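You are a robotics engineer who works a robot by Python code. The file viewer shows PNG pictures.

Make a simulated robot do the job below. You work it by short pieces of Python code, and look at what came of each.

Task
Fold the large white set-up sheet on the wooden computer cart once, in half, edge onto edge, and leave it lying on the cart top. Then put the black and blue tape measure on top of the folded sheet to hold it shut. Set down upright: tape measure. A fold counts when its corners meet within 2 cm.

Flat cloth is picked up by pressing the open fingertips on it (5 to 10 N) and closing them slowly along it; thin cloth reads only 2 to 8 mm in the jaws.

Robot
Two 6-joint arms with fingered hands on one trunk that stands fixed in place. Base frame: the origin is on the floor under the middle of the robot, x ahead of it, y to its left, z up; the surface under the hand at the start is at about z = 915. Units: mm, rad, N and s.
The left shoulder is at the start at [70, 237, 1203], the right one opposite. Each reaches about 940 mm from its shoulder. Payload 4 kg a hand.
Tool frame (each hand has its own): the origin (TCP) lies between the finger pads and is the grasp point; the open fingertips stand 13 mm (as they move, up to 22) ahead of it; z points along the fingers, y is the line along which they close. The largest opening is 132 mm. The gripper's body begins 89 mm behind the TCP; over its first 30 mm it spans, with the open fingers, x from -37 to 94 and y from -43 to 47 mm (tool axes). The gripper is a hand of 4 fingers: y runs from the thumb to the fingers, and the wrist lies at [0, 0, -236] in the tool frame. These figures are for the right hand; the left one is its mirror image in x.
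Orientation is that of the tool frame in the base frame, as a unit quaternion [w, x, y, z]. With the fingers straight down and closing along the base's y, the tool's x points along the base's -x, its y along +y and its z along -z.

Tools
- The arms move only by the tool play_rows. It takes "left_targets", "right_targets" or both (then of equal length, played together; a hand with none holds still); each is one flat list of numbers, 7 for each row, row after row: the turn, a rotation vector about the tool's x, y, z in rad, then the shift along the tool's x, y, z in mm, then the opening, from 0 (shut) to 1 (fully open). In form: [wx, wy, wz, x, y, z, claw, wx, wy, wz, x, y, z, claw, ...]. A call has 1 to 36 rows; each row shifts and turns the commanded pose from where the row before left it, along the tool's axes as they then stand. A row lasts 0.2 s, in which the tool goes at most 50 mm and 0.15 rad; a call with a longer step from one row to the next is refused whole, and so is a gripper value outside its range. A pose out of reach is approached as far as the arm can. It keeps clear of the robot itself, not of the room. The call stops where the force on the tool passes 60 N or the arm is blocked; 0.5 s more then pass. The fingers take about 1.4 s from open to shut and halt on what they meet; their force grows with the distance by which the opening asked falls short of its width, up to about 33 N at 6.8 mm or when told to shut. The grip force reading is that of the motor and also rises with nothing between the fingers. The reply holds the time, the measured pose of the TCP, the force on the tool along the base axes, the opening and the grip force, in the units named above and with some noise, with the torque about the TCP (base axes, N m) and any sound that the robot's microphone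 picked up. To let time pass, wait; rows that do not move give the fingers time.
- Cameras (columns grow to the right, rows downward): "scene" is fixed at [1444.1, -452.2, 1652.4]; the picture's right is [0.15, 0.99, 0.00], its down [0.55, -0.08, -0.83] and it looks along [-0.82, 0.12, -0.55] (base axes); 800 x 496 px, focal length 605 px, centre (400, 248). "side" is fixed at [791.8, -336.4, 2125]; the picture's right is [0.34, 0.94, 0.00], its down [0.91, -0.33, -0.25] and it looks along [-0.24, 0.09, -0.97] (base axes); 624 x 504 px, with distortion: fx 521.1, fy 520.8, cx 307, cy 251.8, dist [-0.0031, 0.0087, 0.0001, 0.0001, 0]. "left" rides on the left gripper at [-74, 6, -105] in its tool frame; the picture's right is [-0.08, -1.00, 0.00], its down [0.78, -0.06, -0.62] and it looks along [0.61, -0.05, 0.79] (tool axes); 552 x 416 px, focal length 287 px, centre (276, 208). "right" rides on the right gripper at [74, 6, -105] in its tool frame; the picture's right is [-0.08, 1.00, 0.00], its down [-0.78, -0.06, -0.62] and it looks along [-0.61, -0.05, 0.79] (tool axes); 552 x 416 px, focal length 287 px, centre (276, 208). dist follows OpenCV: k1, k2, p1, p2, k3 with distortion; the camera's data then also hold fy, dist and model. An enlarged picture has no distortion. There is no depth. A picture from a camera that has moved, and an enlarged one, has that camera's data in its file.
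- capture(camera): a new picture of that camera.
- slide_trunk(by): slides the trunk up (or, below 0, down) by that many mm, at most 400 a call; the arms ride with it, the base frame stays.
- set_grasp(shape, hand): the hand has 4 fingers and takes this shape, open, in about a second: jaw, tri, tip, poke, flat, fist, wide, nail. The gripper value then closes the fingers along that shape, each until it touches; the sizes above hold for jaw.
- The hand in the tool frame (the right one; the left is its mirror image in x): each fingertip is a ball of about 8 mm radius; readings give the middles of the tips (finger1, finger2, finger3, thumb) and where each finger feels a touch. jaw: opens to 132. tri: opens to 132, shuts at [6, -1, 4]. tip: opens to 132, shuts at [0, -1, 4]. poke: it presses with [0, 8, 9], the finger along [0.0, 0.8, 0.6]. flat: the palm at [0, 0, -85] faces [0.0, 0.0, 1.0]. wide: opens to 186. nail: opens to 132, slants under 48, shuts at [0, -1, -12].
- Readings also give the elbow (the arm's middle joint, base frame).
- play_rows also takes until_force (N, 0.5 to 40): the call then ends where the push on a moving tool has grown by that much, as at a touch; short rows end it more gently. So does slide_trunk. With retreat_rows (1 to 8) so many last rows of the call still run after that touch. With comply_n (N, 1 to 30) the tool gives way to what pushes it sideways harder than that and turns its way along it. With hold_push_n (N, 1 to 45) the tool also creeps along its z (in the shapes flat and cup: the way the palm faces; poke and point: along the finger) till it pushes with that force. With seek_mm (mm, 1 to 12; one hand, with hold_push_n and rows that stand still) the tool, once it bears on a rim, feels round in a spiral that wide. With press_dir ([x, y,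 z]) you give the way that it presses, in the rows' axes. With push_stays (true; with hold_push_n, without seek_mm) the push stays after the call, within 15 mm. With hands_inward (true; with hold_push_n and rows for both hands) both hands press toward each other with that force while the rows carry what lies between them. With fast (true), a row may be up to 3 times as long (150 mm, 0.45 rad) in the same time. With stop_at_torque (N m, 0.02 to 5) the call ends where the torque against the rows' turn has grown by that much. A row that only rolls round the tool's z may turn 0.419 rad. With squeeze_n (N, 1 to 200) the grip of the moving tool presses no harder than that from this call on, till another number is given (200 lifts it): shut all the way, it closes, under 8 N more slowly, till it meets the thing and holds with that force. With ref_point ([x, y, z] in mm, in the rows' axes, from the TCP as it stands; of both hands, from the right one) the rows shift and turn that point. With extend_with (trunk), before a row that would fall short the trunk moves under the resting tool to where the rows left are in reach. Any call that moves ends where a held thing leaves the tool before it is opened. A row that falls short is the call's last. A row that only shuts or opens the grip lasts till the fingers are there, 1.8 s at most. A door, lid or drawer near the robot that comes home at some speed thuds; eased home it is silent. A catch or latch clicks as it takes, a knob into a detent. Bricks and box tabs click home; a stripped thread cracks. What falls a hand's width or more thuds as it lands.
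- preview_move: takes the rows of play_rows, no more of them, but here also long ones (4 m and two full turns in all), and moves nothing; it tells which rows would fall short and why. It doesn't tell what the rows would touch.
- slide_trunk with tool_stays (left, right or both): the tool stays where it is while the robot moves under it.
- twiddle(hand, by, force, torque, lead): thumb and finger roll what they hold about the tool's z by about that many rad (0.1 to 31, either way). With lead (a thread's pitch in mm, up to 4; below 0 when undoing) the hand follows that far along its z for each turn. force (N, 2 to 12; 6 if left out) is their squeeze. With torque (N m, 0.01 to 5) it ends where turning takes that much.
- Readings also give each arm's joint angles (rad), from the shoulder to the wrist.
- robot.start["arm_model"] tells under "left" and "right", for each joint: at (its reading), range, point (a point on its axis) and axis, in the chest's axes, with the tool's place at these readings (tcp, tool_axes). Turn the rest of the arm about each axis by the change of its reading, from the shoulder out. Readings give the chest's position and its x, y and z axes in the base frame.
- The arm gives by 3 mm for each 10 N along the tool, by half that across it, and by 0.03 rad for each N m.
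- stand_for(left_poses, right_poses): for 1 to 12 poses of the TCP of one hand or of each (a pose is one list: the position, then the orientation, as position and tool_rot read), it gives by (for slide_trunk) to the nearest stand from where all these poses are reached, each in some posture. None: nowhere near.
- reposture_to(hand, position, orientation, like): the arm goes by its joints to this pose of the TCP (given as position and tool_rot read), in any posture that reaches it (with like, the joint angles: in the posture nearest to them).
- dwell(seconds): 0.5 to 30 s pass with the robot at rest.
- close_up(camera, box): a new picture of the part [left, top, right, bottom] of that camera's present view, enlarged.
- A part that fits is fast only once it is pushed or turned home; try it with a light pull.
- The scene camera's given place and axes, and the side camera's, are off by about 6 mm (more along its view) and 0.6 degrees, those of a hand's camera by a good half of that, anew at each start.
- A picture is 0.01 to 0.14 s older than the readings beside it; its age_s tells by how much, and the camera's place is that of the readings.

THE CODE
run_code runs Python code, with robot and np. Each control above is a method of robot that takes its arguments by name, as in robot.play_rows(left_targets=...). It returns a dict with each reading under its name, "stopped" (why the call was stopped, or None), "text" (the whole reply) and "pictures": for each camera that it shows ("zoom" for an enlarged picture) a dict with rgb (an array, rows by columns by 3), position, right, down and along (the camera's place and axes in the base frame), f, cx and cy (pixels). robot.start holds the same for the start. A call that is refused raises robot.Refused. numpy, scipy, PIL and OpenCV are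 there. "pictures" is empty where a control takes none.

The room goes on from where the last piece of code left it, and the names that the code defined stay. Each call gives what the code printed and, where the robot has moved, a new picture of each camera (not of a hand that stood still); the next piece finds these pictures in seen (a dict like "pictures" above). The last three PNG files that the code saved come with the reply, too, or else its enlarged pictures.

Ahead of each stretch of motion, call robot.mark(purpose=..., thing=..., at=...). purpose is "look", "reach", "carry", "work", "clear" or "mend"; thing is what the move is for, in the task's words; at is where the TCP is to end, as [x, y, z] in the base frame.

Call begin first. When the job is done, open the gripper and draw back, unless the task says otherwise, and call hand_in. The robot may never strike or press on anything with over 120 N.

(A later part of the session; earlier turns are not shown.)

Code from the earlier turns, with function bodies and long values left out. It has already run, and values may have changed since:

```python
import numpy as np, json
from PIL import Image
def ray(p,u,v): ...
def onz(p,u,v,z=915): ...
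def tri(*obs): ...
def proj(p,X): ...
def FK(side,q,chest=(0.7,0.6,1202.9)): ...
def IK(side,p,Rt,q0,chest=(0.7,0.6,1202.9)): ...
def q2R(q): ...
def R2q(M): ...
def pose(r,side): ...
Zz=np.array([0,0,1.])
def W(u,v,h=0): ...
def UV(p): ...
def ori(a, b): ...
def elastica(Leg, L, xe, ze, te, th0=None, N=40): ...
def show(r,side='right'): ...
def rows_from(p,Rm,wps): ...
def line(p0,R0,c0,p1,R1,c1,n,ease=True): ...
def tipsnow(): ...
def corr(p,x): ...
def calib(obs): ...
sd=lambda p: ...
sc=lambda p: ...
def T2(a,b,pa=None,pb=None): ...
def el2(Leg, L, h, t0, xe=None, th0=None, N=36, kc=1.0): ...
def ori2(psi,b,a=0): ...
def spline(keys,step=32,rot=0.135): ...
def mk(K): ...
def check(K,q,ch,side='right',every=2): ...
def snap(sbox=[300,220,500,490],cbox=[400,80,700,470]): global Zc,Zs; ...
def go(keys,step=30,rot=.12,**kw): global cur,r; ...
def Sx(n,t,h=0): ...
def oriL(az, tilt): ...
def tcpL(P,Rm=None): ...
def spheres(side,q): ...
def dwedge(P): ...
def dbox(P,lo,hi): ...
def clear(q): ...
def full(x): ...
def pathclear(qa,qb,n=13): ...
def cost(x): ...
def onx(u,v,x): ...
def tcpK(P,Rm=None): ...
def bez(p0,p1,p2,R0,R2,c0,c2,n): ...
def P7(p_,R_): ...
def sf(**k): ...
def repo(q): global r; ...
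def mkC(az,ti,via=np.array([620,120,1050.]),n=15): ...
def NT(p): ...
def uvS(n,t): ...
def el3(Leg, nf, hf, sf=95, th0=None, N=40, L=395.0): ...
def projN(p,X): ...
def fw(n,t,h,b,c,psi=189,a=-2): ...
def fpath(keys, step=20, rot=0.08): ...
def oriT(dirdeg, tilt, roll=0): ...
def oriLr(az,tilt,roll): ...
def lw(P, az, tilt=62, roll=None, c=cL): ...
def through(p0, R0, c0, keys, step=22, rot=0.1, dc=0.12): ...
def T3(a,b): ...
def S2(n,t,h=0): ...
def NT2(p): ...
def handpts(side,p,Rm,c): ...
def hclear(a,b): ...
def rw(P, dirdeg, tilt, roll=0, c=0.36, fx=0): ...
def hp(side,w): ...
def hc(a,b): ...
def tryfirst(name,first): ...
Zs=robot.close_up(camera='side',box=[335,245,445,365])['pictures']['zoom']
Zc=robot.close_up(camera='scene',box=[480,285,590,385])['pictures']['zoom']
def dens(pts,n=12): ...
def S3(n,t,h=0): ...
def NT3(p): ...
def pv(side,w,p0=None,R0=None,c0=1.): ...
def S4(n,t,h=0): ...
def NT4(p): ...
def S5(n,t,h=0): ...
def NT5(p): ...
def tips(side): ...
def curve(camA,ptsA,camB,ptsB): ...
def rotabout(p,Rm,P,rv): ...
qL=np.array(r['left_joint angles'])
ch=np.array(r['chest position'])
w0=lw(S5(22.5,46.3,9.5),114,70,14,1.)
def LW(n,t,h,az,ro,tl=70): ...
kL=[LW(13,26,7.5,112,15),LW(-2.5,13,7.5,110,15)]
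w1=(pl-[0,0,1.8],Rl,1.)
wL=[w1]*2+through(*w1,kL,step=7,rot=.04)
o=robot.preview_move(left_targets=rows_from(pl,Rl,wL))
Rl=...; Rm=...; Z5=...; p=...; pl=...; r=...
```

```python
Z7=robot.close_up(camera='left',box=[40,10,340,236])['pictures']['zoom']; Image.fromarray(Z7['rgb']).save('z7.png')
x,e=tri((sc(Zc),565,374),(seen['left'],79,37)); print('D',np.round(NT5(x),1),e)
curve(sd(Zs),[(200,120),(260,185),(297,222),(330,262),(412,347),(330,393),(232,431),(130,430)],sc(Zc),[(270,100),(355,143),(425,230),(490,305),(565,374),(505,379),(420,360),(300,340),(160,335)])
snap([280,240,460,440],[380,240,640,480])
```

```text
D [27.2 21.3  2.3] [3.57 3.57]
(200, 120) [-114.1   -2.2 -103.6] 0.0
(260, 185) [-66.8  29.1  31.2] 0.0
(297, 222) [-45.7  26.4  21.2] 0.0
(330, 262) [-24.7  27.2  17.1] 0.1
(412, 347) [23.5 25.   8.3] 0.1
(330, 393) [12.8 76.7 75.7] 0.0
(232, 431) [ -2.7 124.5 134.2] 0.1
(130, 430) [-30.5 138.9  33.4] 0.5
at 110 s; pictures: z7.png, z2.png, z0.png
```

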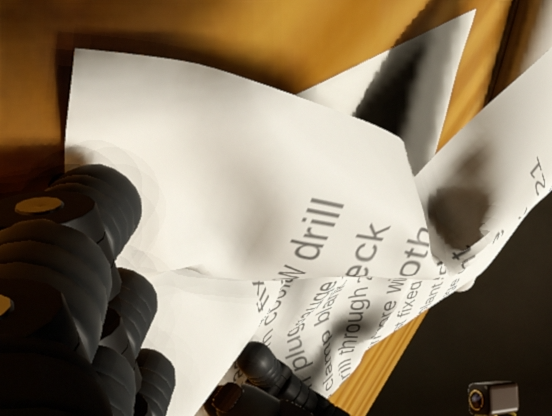

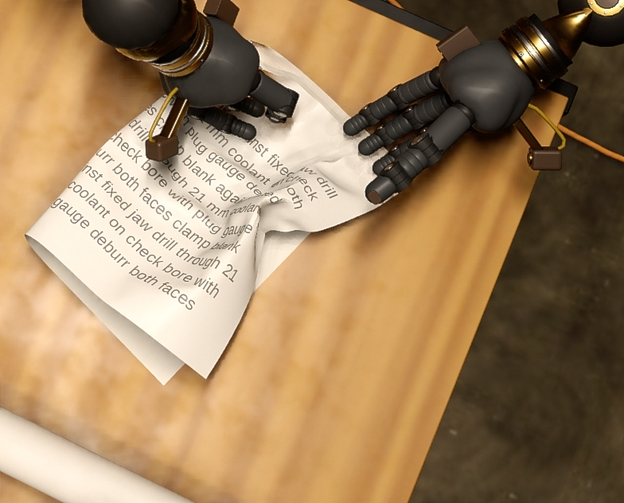

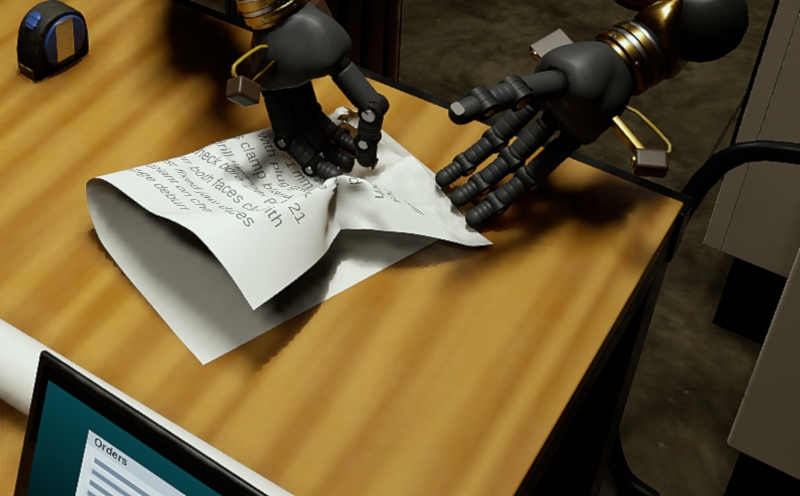

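```python
def LW(n,t,h,az,ro,tl=70,tip=(-23,74,5.)):
    M=lw(Sc(n,t,h),az,tl,ro,1.)[1]; return Sc(n,t,h)-M@np.array(tip),M,1.
Sc=S5
kL=[LW(2,18,27,109,11),LW(12,40,31,107,4),LW(14,47,20,106,0),LW(14,47,12,106,0)]
wL=through(pl,Rl,1.,kL,step=12,rot=.06)
print([round(hc(hp('left',a),hp('right',(p,Rm,.05)))) for a in wL])
o=robot.preview_move(left_targets=rows_from(pl,Rl,wL+[LW(14,47,4,106,0)])); print(o['text'][:160])
if o['text'].startswith('every row'):
    robot.mark(purpose='mend',thing='set-up sheet',at=[float(x) for x in wL[-1][0]])
    r=robot.play_rows(left_targets=rows_from(pl,Rl,wL)); pl,Rl=pose(r,'left'); print(tips('left'),r['left_wrist_force'])
    r=robot.play_rows(left_targets=[0,0,0,0,0,0,1.]*3,hold_push_n=16,press_dir=[float(x) for x in Rl.T@-Zz],push_stays=True)
    show(r,'left'); pl,Rl=pose(r,'left'); p,Rm=pose(r,'right')
    print(tips('left'),tips('right'))
    snap([280,240,460,440],[380,240,640,480])
```

```text
[45, 44, 44, 44, 45, 48, 49]
every row is in reach
left fingertips at the last pose, as now bent (base frame): [[715.0, -101.0, 919.0], [692.0, -106.0, 918.0], [670.0, -113.0, 918.0], [707.
[array([12.6, 45.4, 10.5]), array([-9.6, 42.6, 11.3]), array([-32.7,  39.7,  10.1]), array([-14.8,  91. , 152.6])] [1.2, -0.1, 0.0]
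t 113.0 stopped None uvh [373.22  23.66  76.3 ] z [ 0.26 -0.9  -0.35] F [-2.0, 3.0, 11.9] T [0.4, 0.24, -0.07] gap 131.6 grip 0.1
  q [0.682, -0.239, 0.0, 0.716, -2.079, 1.087, -1.555] tips [[-22.3, 70.0, 6.6], [-0.5, 69.4, 6.9], [23.1, 70.1, 5.9], [0.8, -75.6, 4.0]] chest [-3.9, 1.4, 1405.9]
[array([11.9, 47.6,  8.3]), array([-9.8, 45.6,  8.8]), array([-33.1,  41.7,   8.5]), array([-16.4,  92.7, 145.8])] [array([-107.9,   84.2,    9.6]), array([-118.6,   63.5,    8.4]), array([-127.8,   41.9,    9.5]), array([-101.2,   53.5,   24.1])]
at 113 s; pictures: scene, left, side, z2.png, z0.png
```

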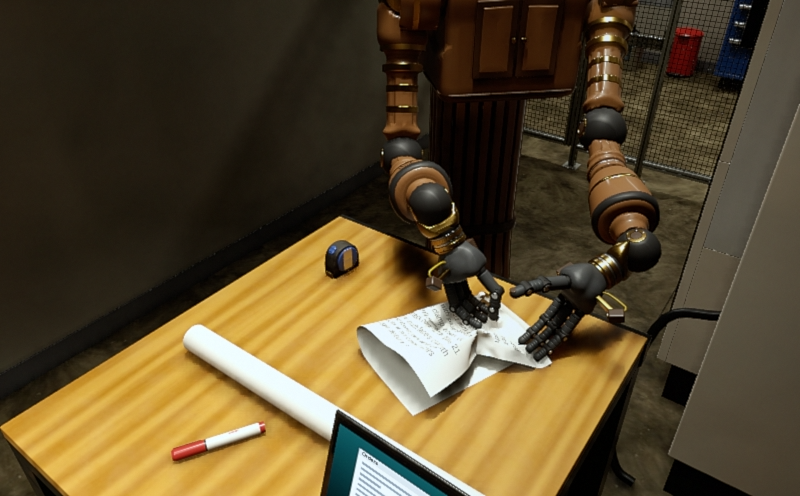

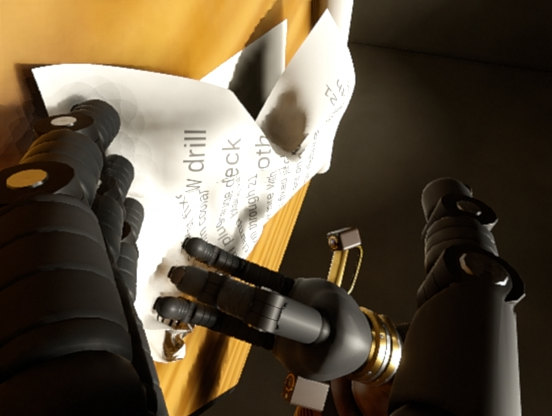

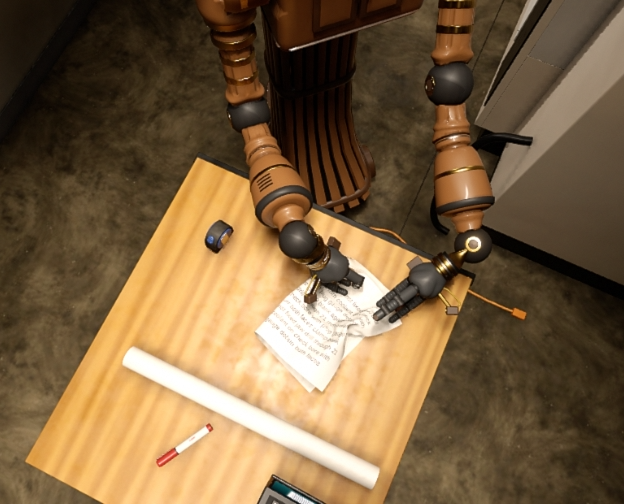

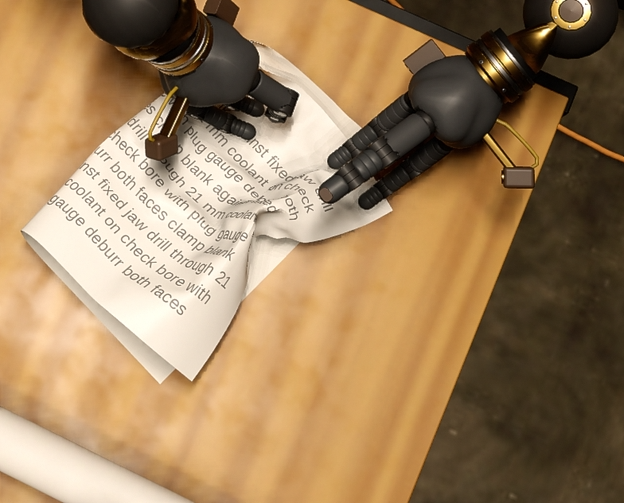

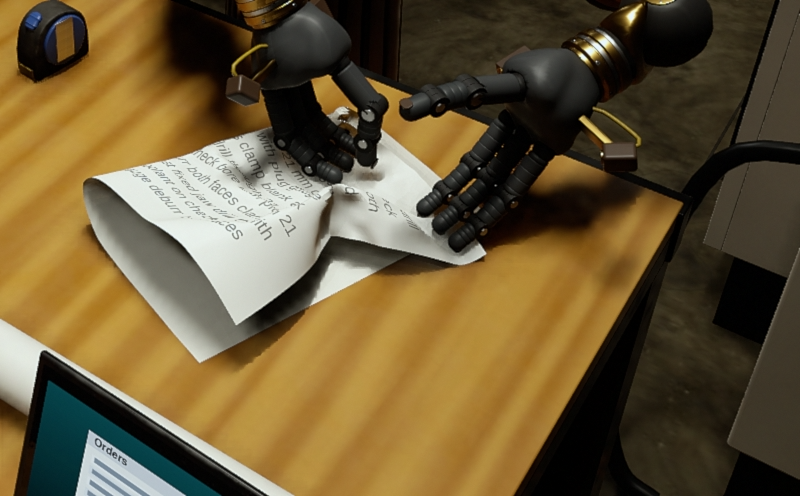

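```python
qR=np.array(r['right_joint angles'])
for P in ((-15,225,8),(-15,290,8),(-30,235,95)):
  for d,tl in ((23,30),(23,35),(32,33)):
    w=rw(S5(*P),d,tl,0,.3,0); q=IK('right',w[0],w[1],qR,ch); print(P,d,tl,np.round(q[0],2),round(q[1],1))
kR=[rw(S5(-120,66,45),48,33,0,.1,0),rw(S5(-112,115,92),40,33,0,.2,0),rw(S5(-75,200,112),30,34,0,.3,0),rw(S5(-40,235,100),25,34,0,.3,0)]
wR=through(p,Rm,.05,kR,step=30,rot=.1)
print([round(hc(hp('left',(pl,Rl,1.)),hp('right',b))) for b in wR])
o=robot.preview_move(right_targets=rows_from(p,Rm,wR)); print(o['text'][:160])
```

```text
(-15, 225, 8) 23 30 [ 0.73  0.13  0.    0.87 -2.79  1.15 -0.54] 0.0
(-15, 225, 8) 23 35 [ 0.67  0.15  0.    0.96 -2.72  1.1  -0.55] 0.0
(-15, 225, 8) 32 33 [ 0.73  0.16  0.    0.85 -2.64  1.15 -0.74] 0.0
(-15, 290, 8) 23 30 [ 0.92  0.21  0.    0.51 -2.69  1.02 -0.7 ] 0.0
(-15, 290, 8) 23 35 [ 0.82  0.23  0.    0.66 -2.6   1.   -0.71] 0.0
(-15, 290, 8) 32 33 [ 0.95  0.23  0.    0.44 -2.54  1.02 -0.94] 0.0
(-30, 235, 95) 23 30 [ 0.73  0.18  0.    1.13 -2.77  1.4  -0.46] 0.0
(-30, 235, 95) 23 35 [ 0.66  0.2   0.    1.21 -2.7   1.33 -0.47] 0.0
(-30, 235, 95) 32 33 [ 0.72  0.21  0.    1.12 -2.63  1.38 -0.64] 0.0
[55, 62, 51, 39, 35, 46, 66, 88, 103, 109]
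every row is in reach
right fingertips at the last pose, as now bent (base frame): [[761.0, -311.0, 1010.0], [752.0, -290.0, 1011.0], [742.0, -269.0, 1011.0], [
at 113 s; pictures: scene, side
```

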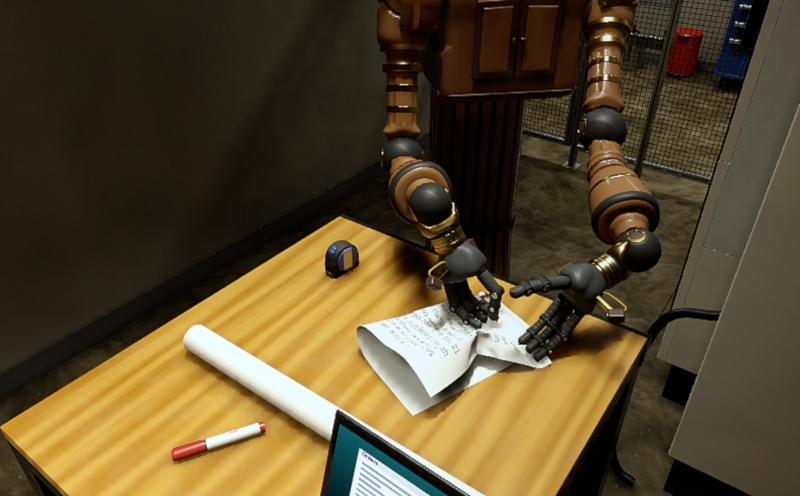

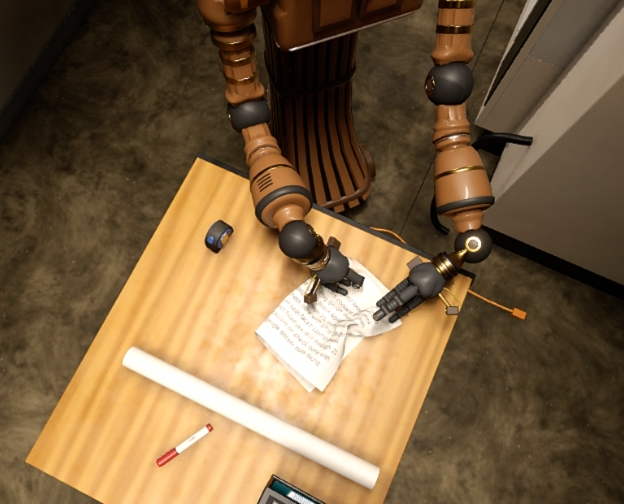

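```python
kR=[rw(S5(-120,66,45),48,33,0,.1,0),rw(S5(-114,115,92),40,33,0,.25,0),rw(S5(-85,195,110),30,34,0,.45,0),rw(S5(-55,228,98),25,35,0,.5,0)]
wR=through(p,Rm,.05,kR,step=30,rot=.1)
g=[round(hc(hp('left',(pl,Rl,1.)),hp('right',b))) for b in wR]; print(g)
if min(g)>20:
    robot.mark(purpose='reach',thing='set-up sheet',at=[float(x) for x in wR[-1][0]])
    r=robot.play_rows(right_targets=rows_from(p,Rm,wR))
    show(r,'left'); show(r,'right'); pl,Rl=pose(r,'left'); p,Rm=pose(r,'right')
    print(tips('left'),tips('right'))
    snap([250,240,440,430],[340,240,600,440])
```

```text
[54, 62, 51, 38, 31, 39, 57, 79, 103, 108]
t 116.6 stopped None uvh [371.74  26.74  80.7 ] z [ 0.26 -0.9  -0.34] F [-3.3, 0.5, 15.5] T [0.36, 0.23, 0.09] gap 131.7 grip 0.0
  q [0.677, -0.243, 0.0, 0.733, -2.082, 1.089, -1.545] tips [[-22.4, 74.3, 4.9], [0.2, 74.8, 6.0], [23.0, 74.6, 4.4], [-0.5, -76.6, 2.2]] chest [-2.2, -0.3, 1406.0]
t 116.6 stopped None uvh [296.24 170.36 111.2 ] z [ 0.51  0.24 -0.83] F [0.6, -0.4, 0.1] T [-0.03, -0.03, 0.0] gap 65.6 grip 0.1
  q [0.621, 0.215, 0.0, 1.272, -2.672, 1.37, -0.49] tips [[22.5, 40.9, 4.6], [0.0, 40.4, 5.1], [-23.3, 40.9, 4.9], [0.5, -43.6, 3.4]] chest [-2.2, -0.3, 1406.0]
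[array([11.9, 48.4,  9. ]), array([-10.7,  46.7,   8.3]), array([-33.2,  42.7,   9.2]), array([-14.7,  94.4, 152. ])] [array([-54.4, 252.2,  84.3]), array([-54.7, 229.7,  84.2]), array([-56.4, 206.5,  84. ]), array([ 13.5, 226.9, 133. ])]
at 117 s; pictures: scene, right, side, z2.png, z0.png
```

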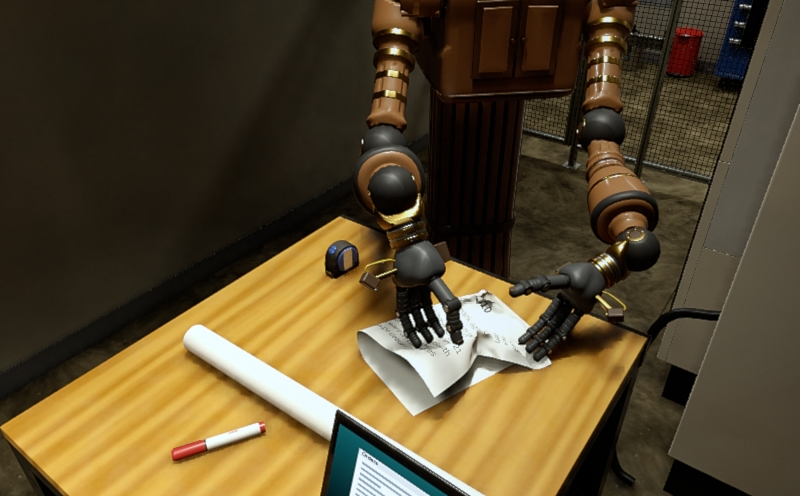

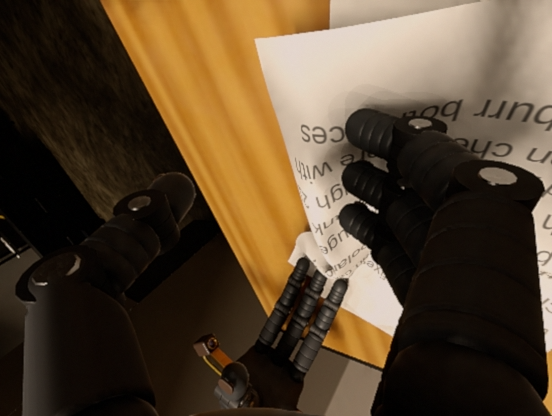

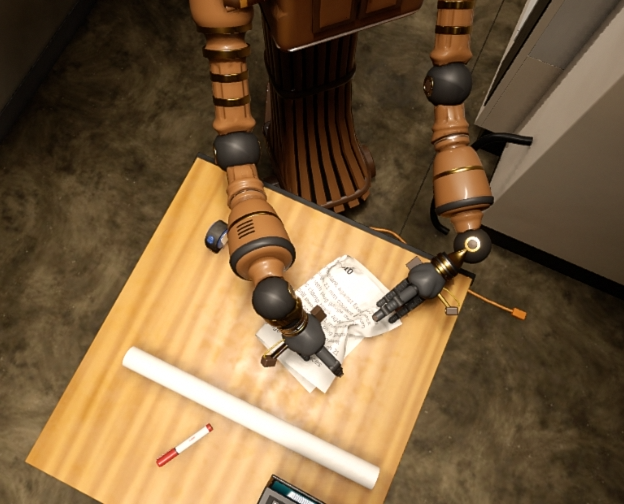

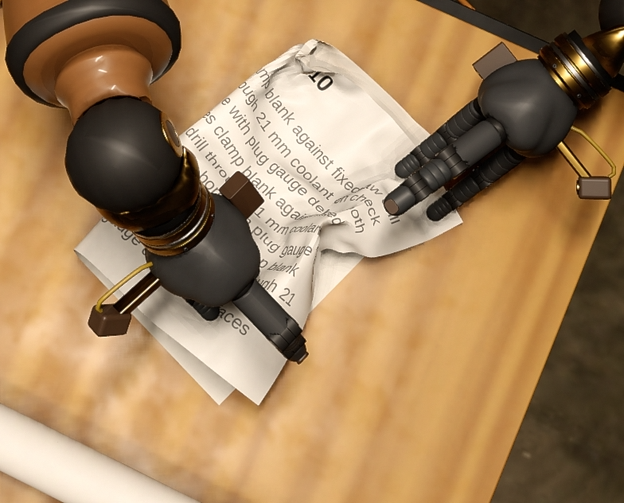

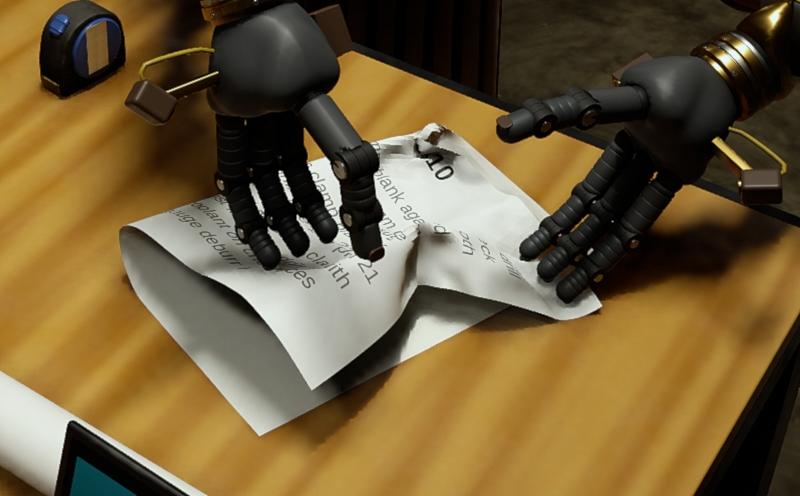

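```python
for nm,a,b in [('D',(463,225),(601,304)),('A',(257,405),(311,390)),('loopB',(74,251),(120,230)),('ridge',(320,250),(418,286)),('B',(219,405),(259,436))]:
    x,e=T3(a,b); print(nm,np.round(NT5(x),1),np.round(e,1))
curve(sd(Zs),[(275,378),(311,312),(314,275),(340,252),(372,258),(420,242)],sc(Zc),[(311,390),(355,356),(395,322),(418,286),(470,297),(520,308),(560,319),(601,304)])
Z3=robot.close_up(camera='side',box=[305,243,395,315])['pictures']['zoom']; Image.fromarray(Z3['rgb']).save('z3.png')
Z4=robot.close_up(camera='scene',box=[445,278,535,335])['pictures']['zoom']; Image.fromarray(Z4['rgb']).save('z4.png')
Z7=robot.close_up(camera='left',box=[110,220,300,380])['pictures']['zoom']; Image.fromarray(Z7['rgb']).save('z7.png')
```

```text
D [34.6 40.7 11.1] [0.7 0.7]
A [ 24.  275.7  48. ] [0.2 0.2]
loopB [-171.7  304.2   42.6] [0.3 0.3]
ridge [-32.9 148.6  26. ] [0.1 0.1]
B [  3.3 299.    0.5] [0.1 0.1]
(275, 378) [ 18.2 250.4  48.1] 0.1
(311, 312) [ -0.4 191.8  44.9] 0.1
(314, 275) [-21.1 167.3  28.3] 0.1
(340, 252) [-19.9 136.8  25.7] 0.4
(372, 258) [  1.9 120.9  28. ] 0.1
(420, 242) [20.2 77.5  7.2] 0.2
at 117 s; pictures: z3.png, z4.png, z7.png
```

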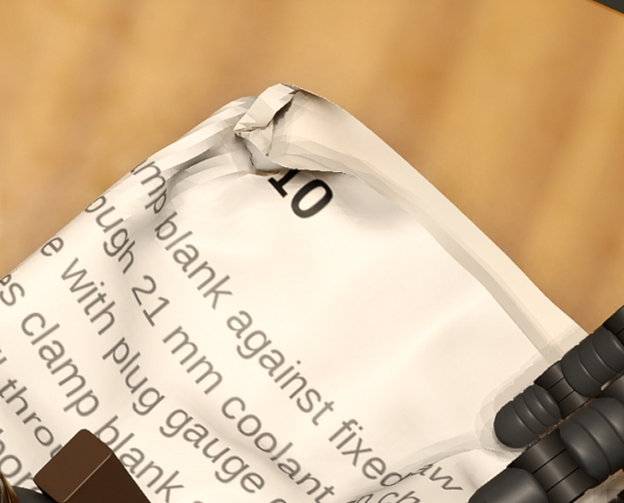

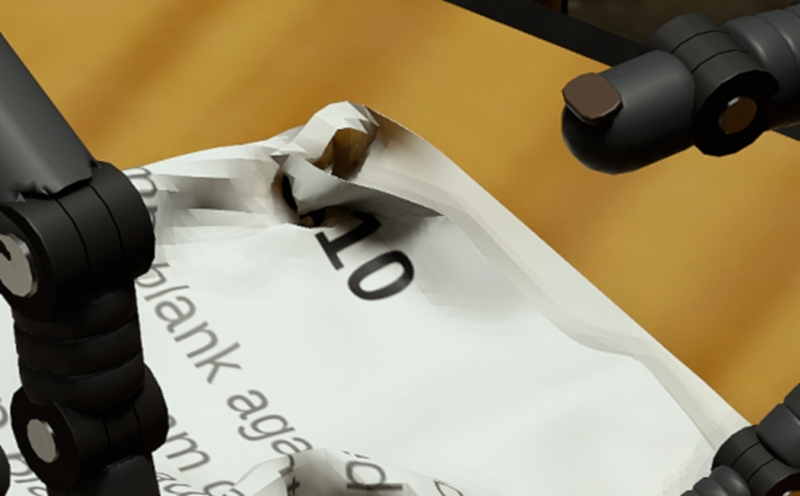

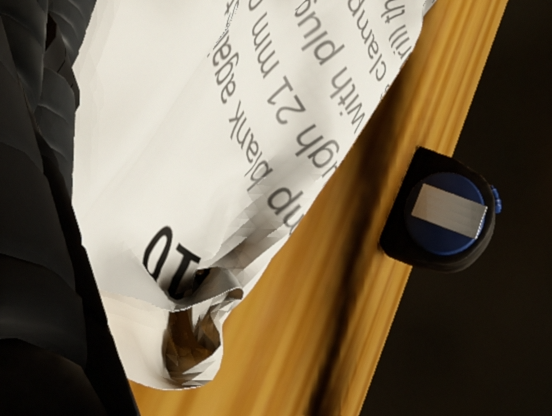

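```python
kR=[rw(S5(-26,229,78),24,35,0,.5,0),rw(S5(-17,230,55),23,35,0,.5,0),rw(S5(-14,236,28),22,35,0,.5,0),rw(S5(-14,240,10),21,35,0,.5,0)]
wR=through(p,Rm,.5,kR,step=14,rot=.06)
o=robot.preview_move(right_targets=rows_from(p,Rm,wR+through(*wR[-1],[rw(S5(-28,292,0),10,35,0,.5,0)]))); print(o['text'][:160])
if o['text'].startswith('every row'):
    robot.mark(purpose='mend',thing='set-up sheet',at=[float(x) for x in wR[-1][0]])
    r=robot.play_rows(right_targets=rows_from(p,Rm,wR))
    show(r,'right'); pl,Rl=pose(r,'left'); p,Rm=pose(r,'right')
    print(tips('left'),tips('right'))
    snap([250,240,440,430],[340,240,600,440])
```

```text
every row is in reach
right fingertips at the last pose, as now bent (base frame): [[776.0, -365.0, 915.0], [772.0, -342.0, 916.0], [768.0, -320.0, 916.0], [839
t 119.0 stopped None uvh [329.88 198.51  39.6 ] z [ 0.54  0.21 -0.82] F [-0.4, 0.6, 0.0] T [0.02, 0.01, -0.02] gap 65.6 grip 0.1
  q [0.724, 0.154, 0.0, 0.885, -2.726, 1.072, -0.529] tips [[22.5, 40.9, 4.6], [0.0, 40.4, 5.1], [-23.3, 40.9, 4.9], [0.5, -43.6, 3.4]] chest [-2.3, -0.3, 1406.1]
[array([12.8, 48.2,  9.1]), array([-10.6,  46.6,   8.2]), array([-33.1,  42.7,   9.1]), array([-14.5,  94.4, 151.9])] [array([-13.8, 262. ,  12.2]), array([-12.3, 239.5,  12.1]), array([-12. , 216.2,  12.1]), array([ 55.3, 242.5,  61.9])]
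at 119 s; pictures: scene, right, side, z2.png, z0.png
```

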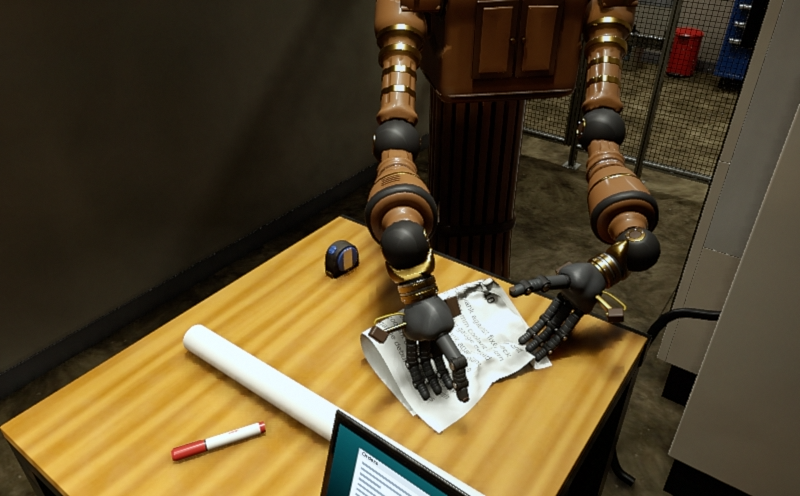

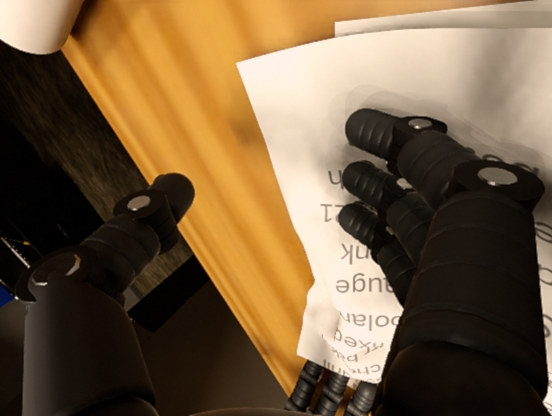

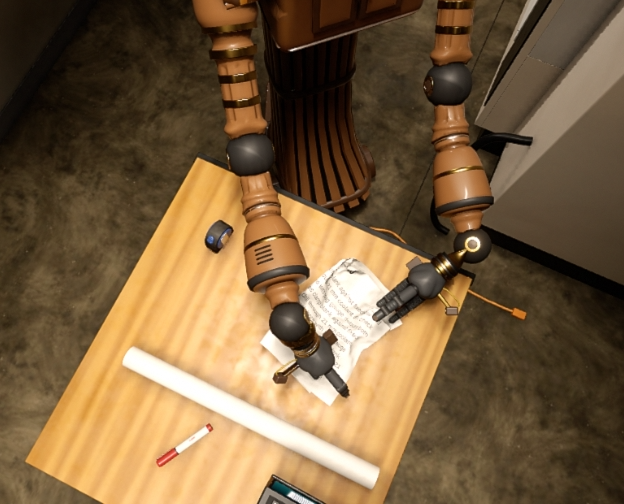

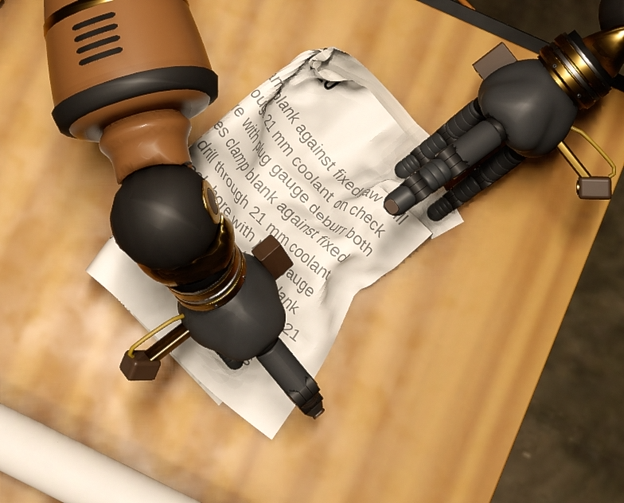

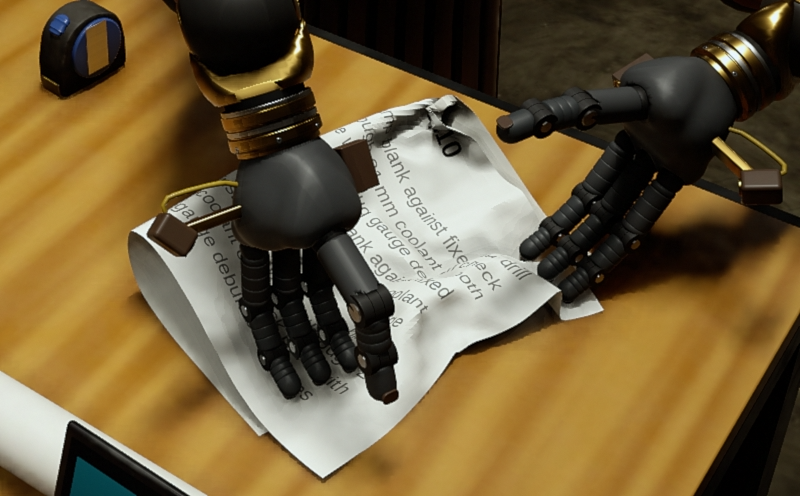

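```python
for nm,a,b in [('D',(463,225),(603,312)),('A',(272,438),(323,478)),('loopB',(86,271),(130,234)),('B',(219,405),(259,436)),('crest',(428,228),(562,290)),('notch',(355,293),(457,353)),('knot',(330,48),(450,96))]:
    x,e=T3(a,b); print(nm,np.round(NT5(x),1),np.round(e,1))
Z7=robot.close_up(camera='left',box=[20,0,420,400])['pictures']['zoom']; Image.fromarray(Z7['rgb']).save('z7.png')
Z4=robot.close_up(camera='scene',box=[455,280,565,400])['pictures']['zoom']; Image.fromarray(Z4['rgb']).save('z4.png')
Z3=robot.close_up(camera='side',box=[315,250,415,370])['pictures']['zoom']; Image.fromarray(Z3['rgb']).save('z3.png')
```

```text
D [35.2 38.6  3. ] [0.2 0.2]
A [ 53.1 284.3   3. ] [0.2 0.2]
loopB [-150.5  307.4   56.4] [0.5 0.5]
B [  3.3 299.    0.5] [0.1 0.1]
crest [17.1 65.3 22. ] [1.6 1.6]
notch [ 13.6 149.1   3.2] [0.2 0.2]
knot [-151.5   30.    67.3] [1.2 1.2]
at 119 s; pictures: z7.png, z4.png, z3.png
```

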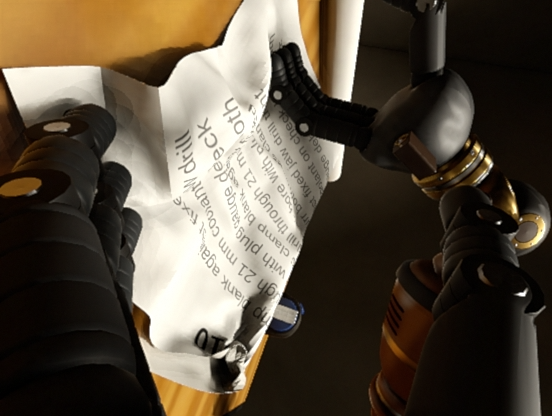

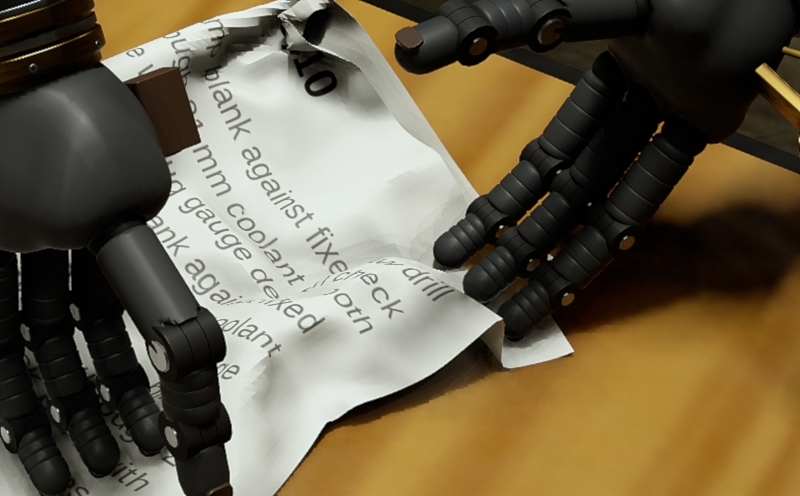

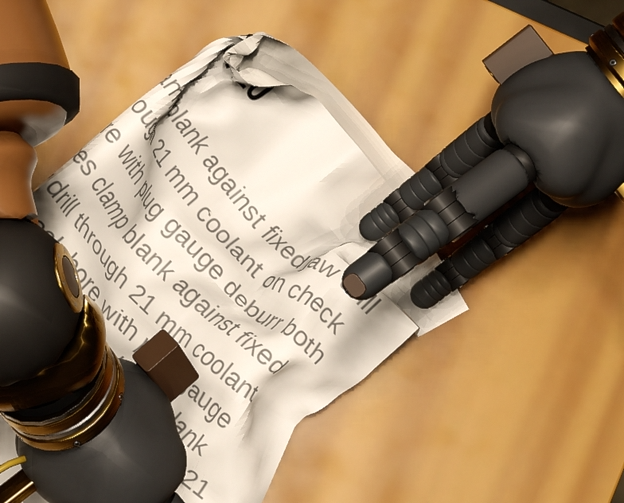

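```python
robot.mark(purpose='mend',thing='set-up sheet',at=[float(x) for x in p-[0,0,4]])
r=robot.play_rows(right_targets=rows_from(p,Rm,[(p-[0,0,4],Rm,.5)]*3),hold_push_n=12,press_dir=[float(x) for x in Rm.T@-Zz],push_stays=True)
show(r,'right'); pl,Rl=pose(r,'left'); p,Rm=pose(r,'right')
f0=tips('left')[0]; tp=r['left_fingertips'][0]
kL=[LW(f0[0]+1,f0[1]-6,f0[2]+2,110,12,tip=tp),LW(17,24,f0[2]+2,114,17,tip=tp),LW(21,2,f0[2]+2,115,17,tip=tp)]
wL=through(pl,Rl,1.,kL,step=7,rot=.08)+[kL[-1]]
o=robot.preview_move(left_targets=rows_from(pl,Rl,wL)); print(len(wL),o['text'][:160])
if o['text'].startswith('every row'):
    robot.mark(purpose='mend',thing='set-up sheet',at=[float(x) for x in wL[-1][0]])
    r=robot.play_rows(left_targets=rows_from(pl,Rl,wL),hold_push_n=10,press_dir=[float(x) for x in Rl.T@-Zz],push_stays=True)
    show(r,'left'); show(r,'right'); pl,Rl=pose(r,'left'); p,Rm=pose(r,'right')
    print(tips('left'),tips('right'))
    snap([250,240,440,430],[340,240,600,440])
```

```text
t 120.4 stopped None uvh [330.03 197.94  35.7 ] z [ 0.54  0.2  -0.82] F [-2.9, 0.7, 12.4] T [-0.08, 0.34, -0.08] gap 64.1 grip 0.0
  q [0.733, 0.148, 0.0, 0.855, -2.735, 1.056, -0.532] tips [[22.3, 38.9, 5.0], [-0.5, 39.2, 4.9], [-23.4, 38.9, 5.6], [0.5, -43.6, 3.4]] chest [-4.8, 1.0, 1405.8]
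11 every row is in reach
left fingertips at the last pose, as now bent (base frame): [[703.0, -56.0, 917.0], [684.0, -66.0, 924.0], [664.0, -75.0, 931.0], [744.0, 
t 123.1 stopped None uvh [415.78   0.72  79.8 ] z [ 0.31 -0.9  -0.32] F [1.2, -4.5, 12.7] T [-0.19, -0.14, -0.01] gap 131.2 grip 0.0
  q [0.649, -0.169, 0.0, 0.784, -2.004, 1.101, -1.237] tips [[-22.7, 68.8, 8.1], [0.0, 75.1, 4.7], [23.0, 74.6, 4.4], [-0.1, -76.7, 3.5]] chest [-3.3, 1.0, 1405.7]
t 123.1 stopped None uvh [331.06 199.59  36.9 ] z [ 0.54  0.21 -0.82] F [-0.8, 1.6, 12.3] T [0.01, 0.33, -0.05] gap 66.0 grip 0.1
  q [0.733, 0.148, 0.0, 0.864, -2.735, 1.061, -0.531] tips [[22.8, 40.7, 5.1], [-0.2, 40.2, 4.8], [-22.8, 40.8, 5.4], [0.5, -43.6, 3.4]] chest [-3.3, 1.0, 1405.7]
[array([18.9,  9.7,  8.5]), array([-4.4,  5.3, 10.6]), array([-26.2,   6. ,  17.9]), array([ 39.7,  53. , 147.8])] [array([-11.7, 262.8,   9.1]), array([-10.7, 239.8,   9.7]), array([-10.1, 217.2,   9. ]), array([ 56.7, 243. ,  59.3])]
at 124 s; pictures: scene, right, left, side, z2.png, z0.png
```

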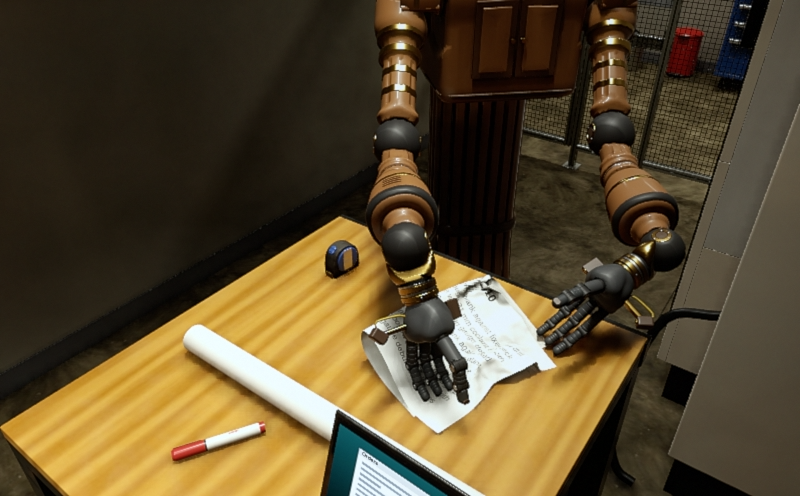

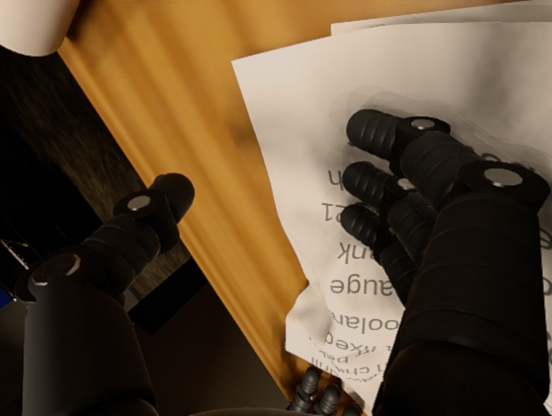

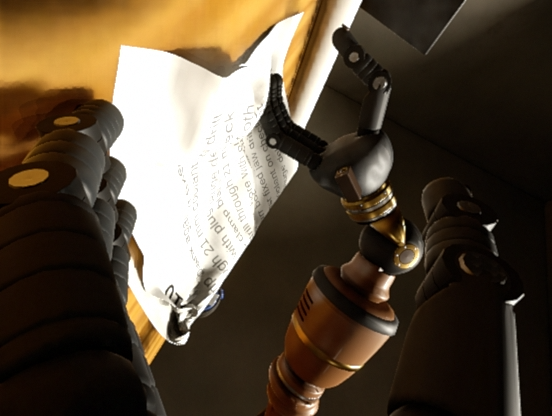

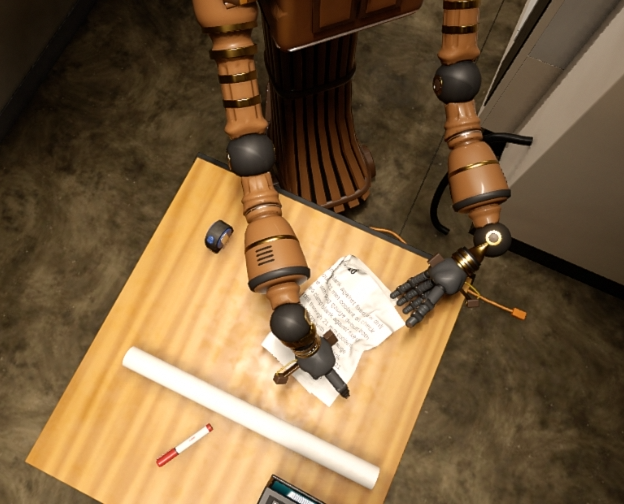

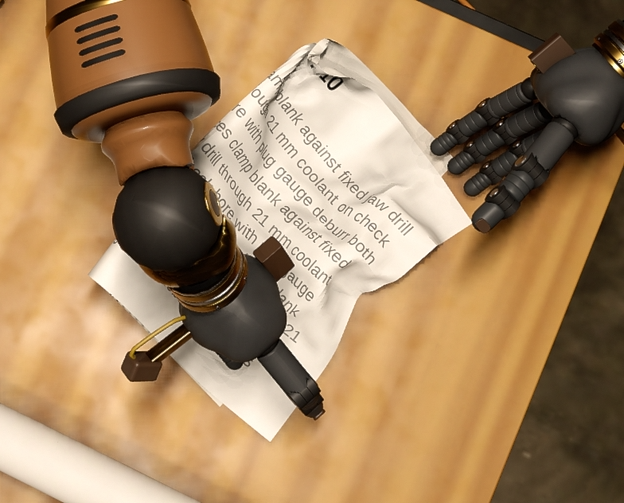

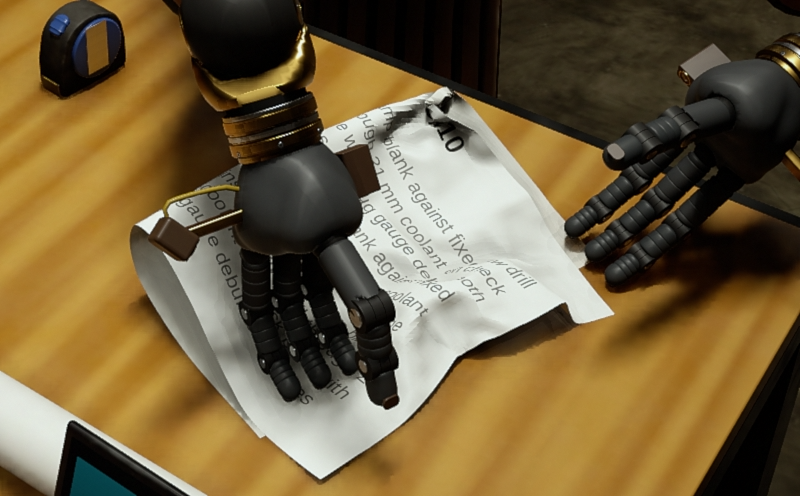

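```python
for nm,a,b in [('D',(474,224),(613,315)),('A',(270,440),(320,479)),('10',(331,82),(450,142)),('knot',(327,40),(445,88)),('notch',(358,293),(458,357)),('stepfoot',(446,242),(582,323)),('steptop',(438,247),(565,303))]:
    x,e=T3(a,b); print(nm,np.round(NT5(x),1),np.round(e,1))
Z7=robot.close_up(camera='left',box=[60,20,330,360])['pictures']['zoom']; Image.fromarray(Z7['rgb']).save('z7.png')
Z4=robot.close_up(camera='scene',box=[465,268,585,385])['pictures']['zoom']; Image.fromarray(Z4['rgb']).save('z4.png')
Z3=robot.close_up(camera='side',box=[325,248,425,358])['pictures']['zoom']; Image.fromarray(Z3['rgb']).save('z3.png')
print(r['text'][:500])
```

```text
D [40.2 31.5  0.9] [1.7 1.7]
A [ 53.2 286.6   3.6] [0.2 0.2]
10 [-131.6   44.    42.2] [0.5 0.5]
knot [-158.5   28.3   69.8] [2.1 2.1]
notch [ 14.8 147.6  -0.3] [1.2 1.2]
stepfoot [36.  59.7  4.1] [0.5 0.5]
steptop [32.6 73.5 26.7] [1.2 1.2]
t: 123.1
left_position: [711.3, -79.4, 994.8]
left_tool_rot: [0.005, -0.258, 0.77, -0.584]
left_wrist_force: [1.2, -4.5, 12.7]
left_still pressing with: 10
left_wrist_torque: [-0.19, -0.14, -0.01]
left_finger_gap: 131.2
left_grip_force: 0.0
left_shape: jaw
left_fingertips: [[-22.7, 68.8, 8.1], [0.0, 75.1, 4.7], [23.0, 74.6, 4.4], [-0.1, -76.7, 3.5]]
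left_touch: [[-28.3, 75.1, 13.5], -, -, -]
left_joint angles: [0.649, -0.169, 0.0, 0.784, -2.004, 1.101, -1.237]
left_elbow: [307.3, 180.4, 1145.4]
at 124 s; pictures: z7.png, z4.png, z3.png
```

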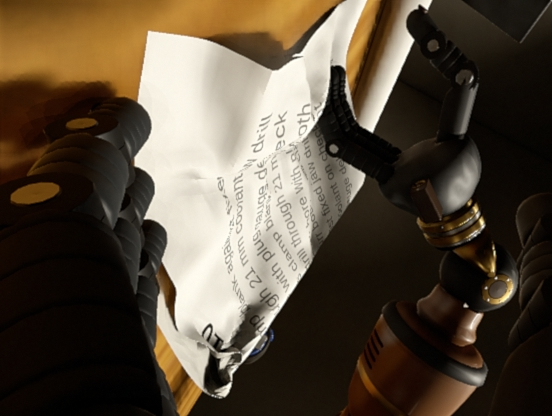

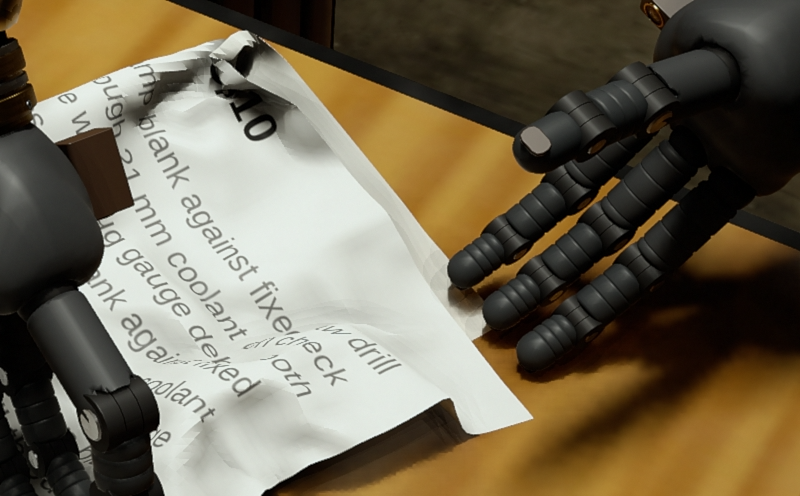

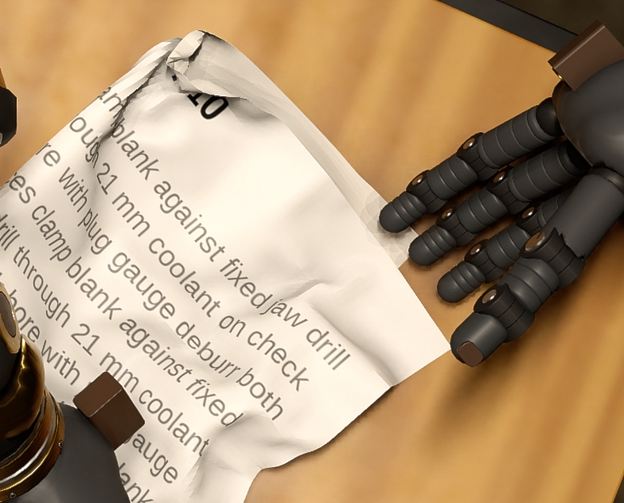

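```python
print([l for l in r['text'].split('\n') if 'touch' in l or 'fingertips' in l])
print('lower side edge'); curve(sd(Z3),[(417,236),(380,198),(340,155),(290,98),(245,55)],sc(Z4),[(492,322),(450,262),(405,205),(365,160),(320,108),(275,55)])
print('flap side edge'); curve(sd(Z3),[(451,351),(398,268),(365,222),(320,160),(285,120)],sc(Z4),[(533,419),(470,340),(425,280),(390,215),(350,180),(320,148),(295,105)])
print(np.round(NT5(onz(sd(Z3),398,268,916)),1),np.round(NT5(onz(sc(Z4),470,340,916)),1))
qL=np.array(r['left_joint angles']); qR=np.array(r['right_joint angles']); ch=np.array(r['chest position'])
for az,tl in ((112,76),(112,80),(112,84),(106,76),(108,80),(116,84)):
    w=LW(-16,8,7,az,0,tl); q=IK('left',w[0],w[1],qL,ch); o=hp('left',w)
    cl=[round(hc(o,hp('right',rw(S5(18,67,hh),d,t_,0,.5,0)))) for d,t_,hh in ((38,38,8),(38,38,40),(50,36,8),(50,36,40))]
    print(az,tl,np.round(q[0],2),round(q[1],1),pv('left',w)[:70].replace('\n',' '),cl,np.round(clear(q[0])),np.round(np.min(o[0][36:,2]-915-o[1][36:])))
for d,t_ in ((38,38),(45,36),(50,36),(38,42)):
    w=rw(S5(18,67,8),d,t_,0,.5,0); q=IK('right',w[0],w[1],qR,ch); print(d,t_,np.round(q[0],2),round(q[1],1))
```

```text
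['left_fingertips: [[-22.7, 68.8, 8.1], [0.0, 75.1, 4.7], [23.0, 74.6, 4.4], [-0.1, -76.7, 3.5]]', 'left_touch: [[-28.3, 75.1, 13.5], -, -, -]', 'right_fingertips: [[22.8, 40.7, 5.1], [-0.2, 40.2, 4.8], [-22.8, 40.8, 5.4], [0.5, -43.6, 3.4]]']
lower side edge
(417, 236) [-13.9   3.   -1.9] 1.0
(380, 198) [-39.9   5.6  11.6] 0.0
(340, 155) [-69.1   8.4  25.2] 0.1
(290, 98) [-106.7    8.1   32.9] 0.2
(245, 55) [-136.9   12.9   47.1] 0.0
flap side edge
(451, 351) [39.9 32.2  1.4] 0.3
(398, 268) [-8.3 22.1  1.4] 0.3
(365, 222) [-36.3  18.3   4.9] 0.2
(320, 160) [-74.   17.2  23.8] 0.1
(285, 120) [-101.    15.8   23.6] 0.1
[-8.1 21.9  1. ] [-8.7 22.1  1. ]
112 76 [ 0.41 -0.23  0.    1.11 -2.03  1.09 -1.49] 0.0 left hand would fall short: row 4, 5 (row 4: the arm would meet the ro [-15, -19, -17, -16] [303.  86. -23.] 63.0
112 80 [ 0.4  -0.21  0.    1.07 -1.92  1.08 -1.57] 0.0 left hand would fall short: row 5 (row 5: the arm would meet the robot [-13, -20, -10, -13] [296.  84. -23.] 56.0
112 84 [ 0.4  -0.19  0.    1.03 -1.8   1.08 -1.66] 0.0 every row is in reach left fingertips at the last pose, as now bent (b [-8, -15, -2, -5] [290.  84. -23.] 48.0
106 76 [ 0.48 -0.2   0.    1.01 -1.98  1.18 -1.55] 0.0 every row is in reach left fingertips at the last pose, as now bent (b [-15, -18, -16, -15] [291. 108. -23.] 63.0
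108 80 [ 0.45 -0.19  0.    1.01 -1.89  1.14 -1.61] 0.0 every row is in reach left fingertips at the last pose, as now bent (b [-13, -19, -9, -12] [289. 100. -23.] 56.0
116 84 [ 0.35 -0.21  0.    1.1  -1.83  1.01 -1.63] 0.0 left hand would fall short: row 4, 5 (row 4: the arm would meet the ro [-9, -16, -3, -7] [299.  69. -23.] 48.0
38 38 [ 0.6  -0.08  0.    1.09 -2.81  1.16 -0.69] 0.0
45 36 [ 0.65 -0.07  0.    1.01 -2.76  1.21 -0.81] 0.0
50 36 [ 0.68 -0.06  0.    0.97 -2.71  1.24 -0.9 ] 0.0
38 42 [ 0.56 -0.07  0.    1.13 -2.74  1.11 -0.72] 0.0
at 124 s; pictures: scene, side
```

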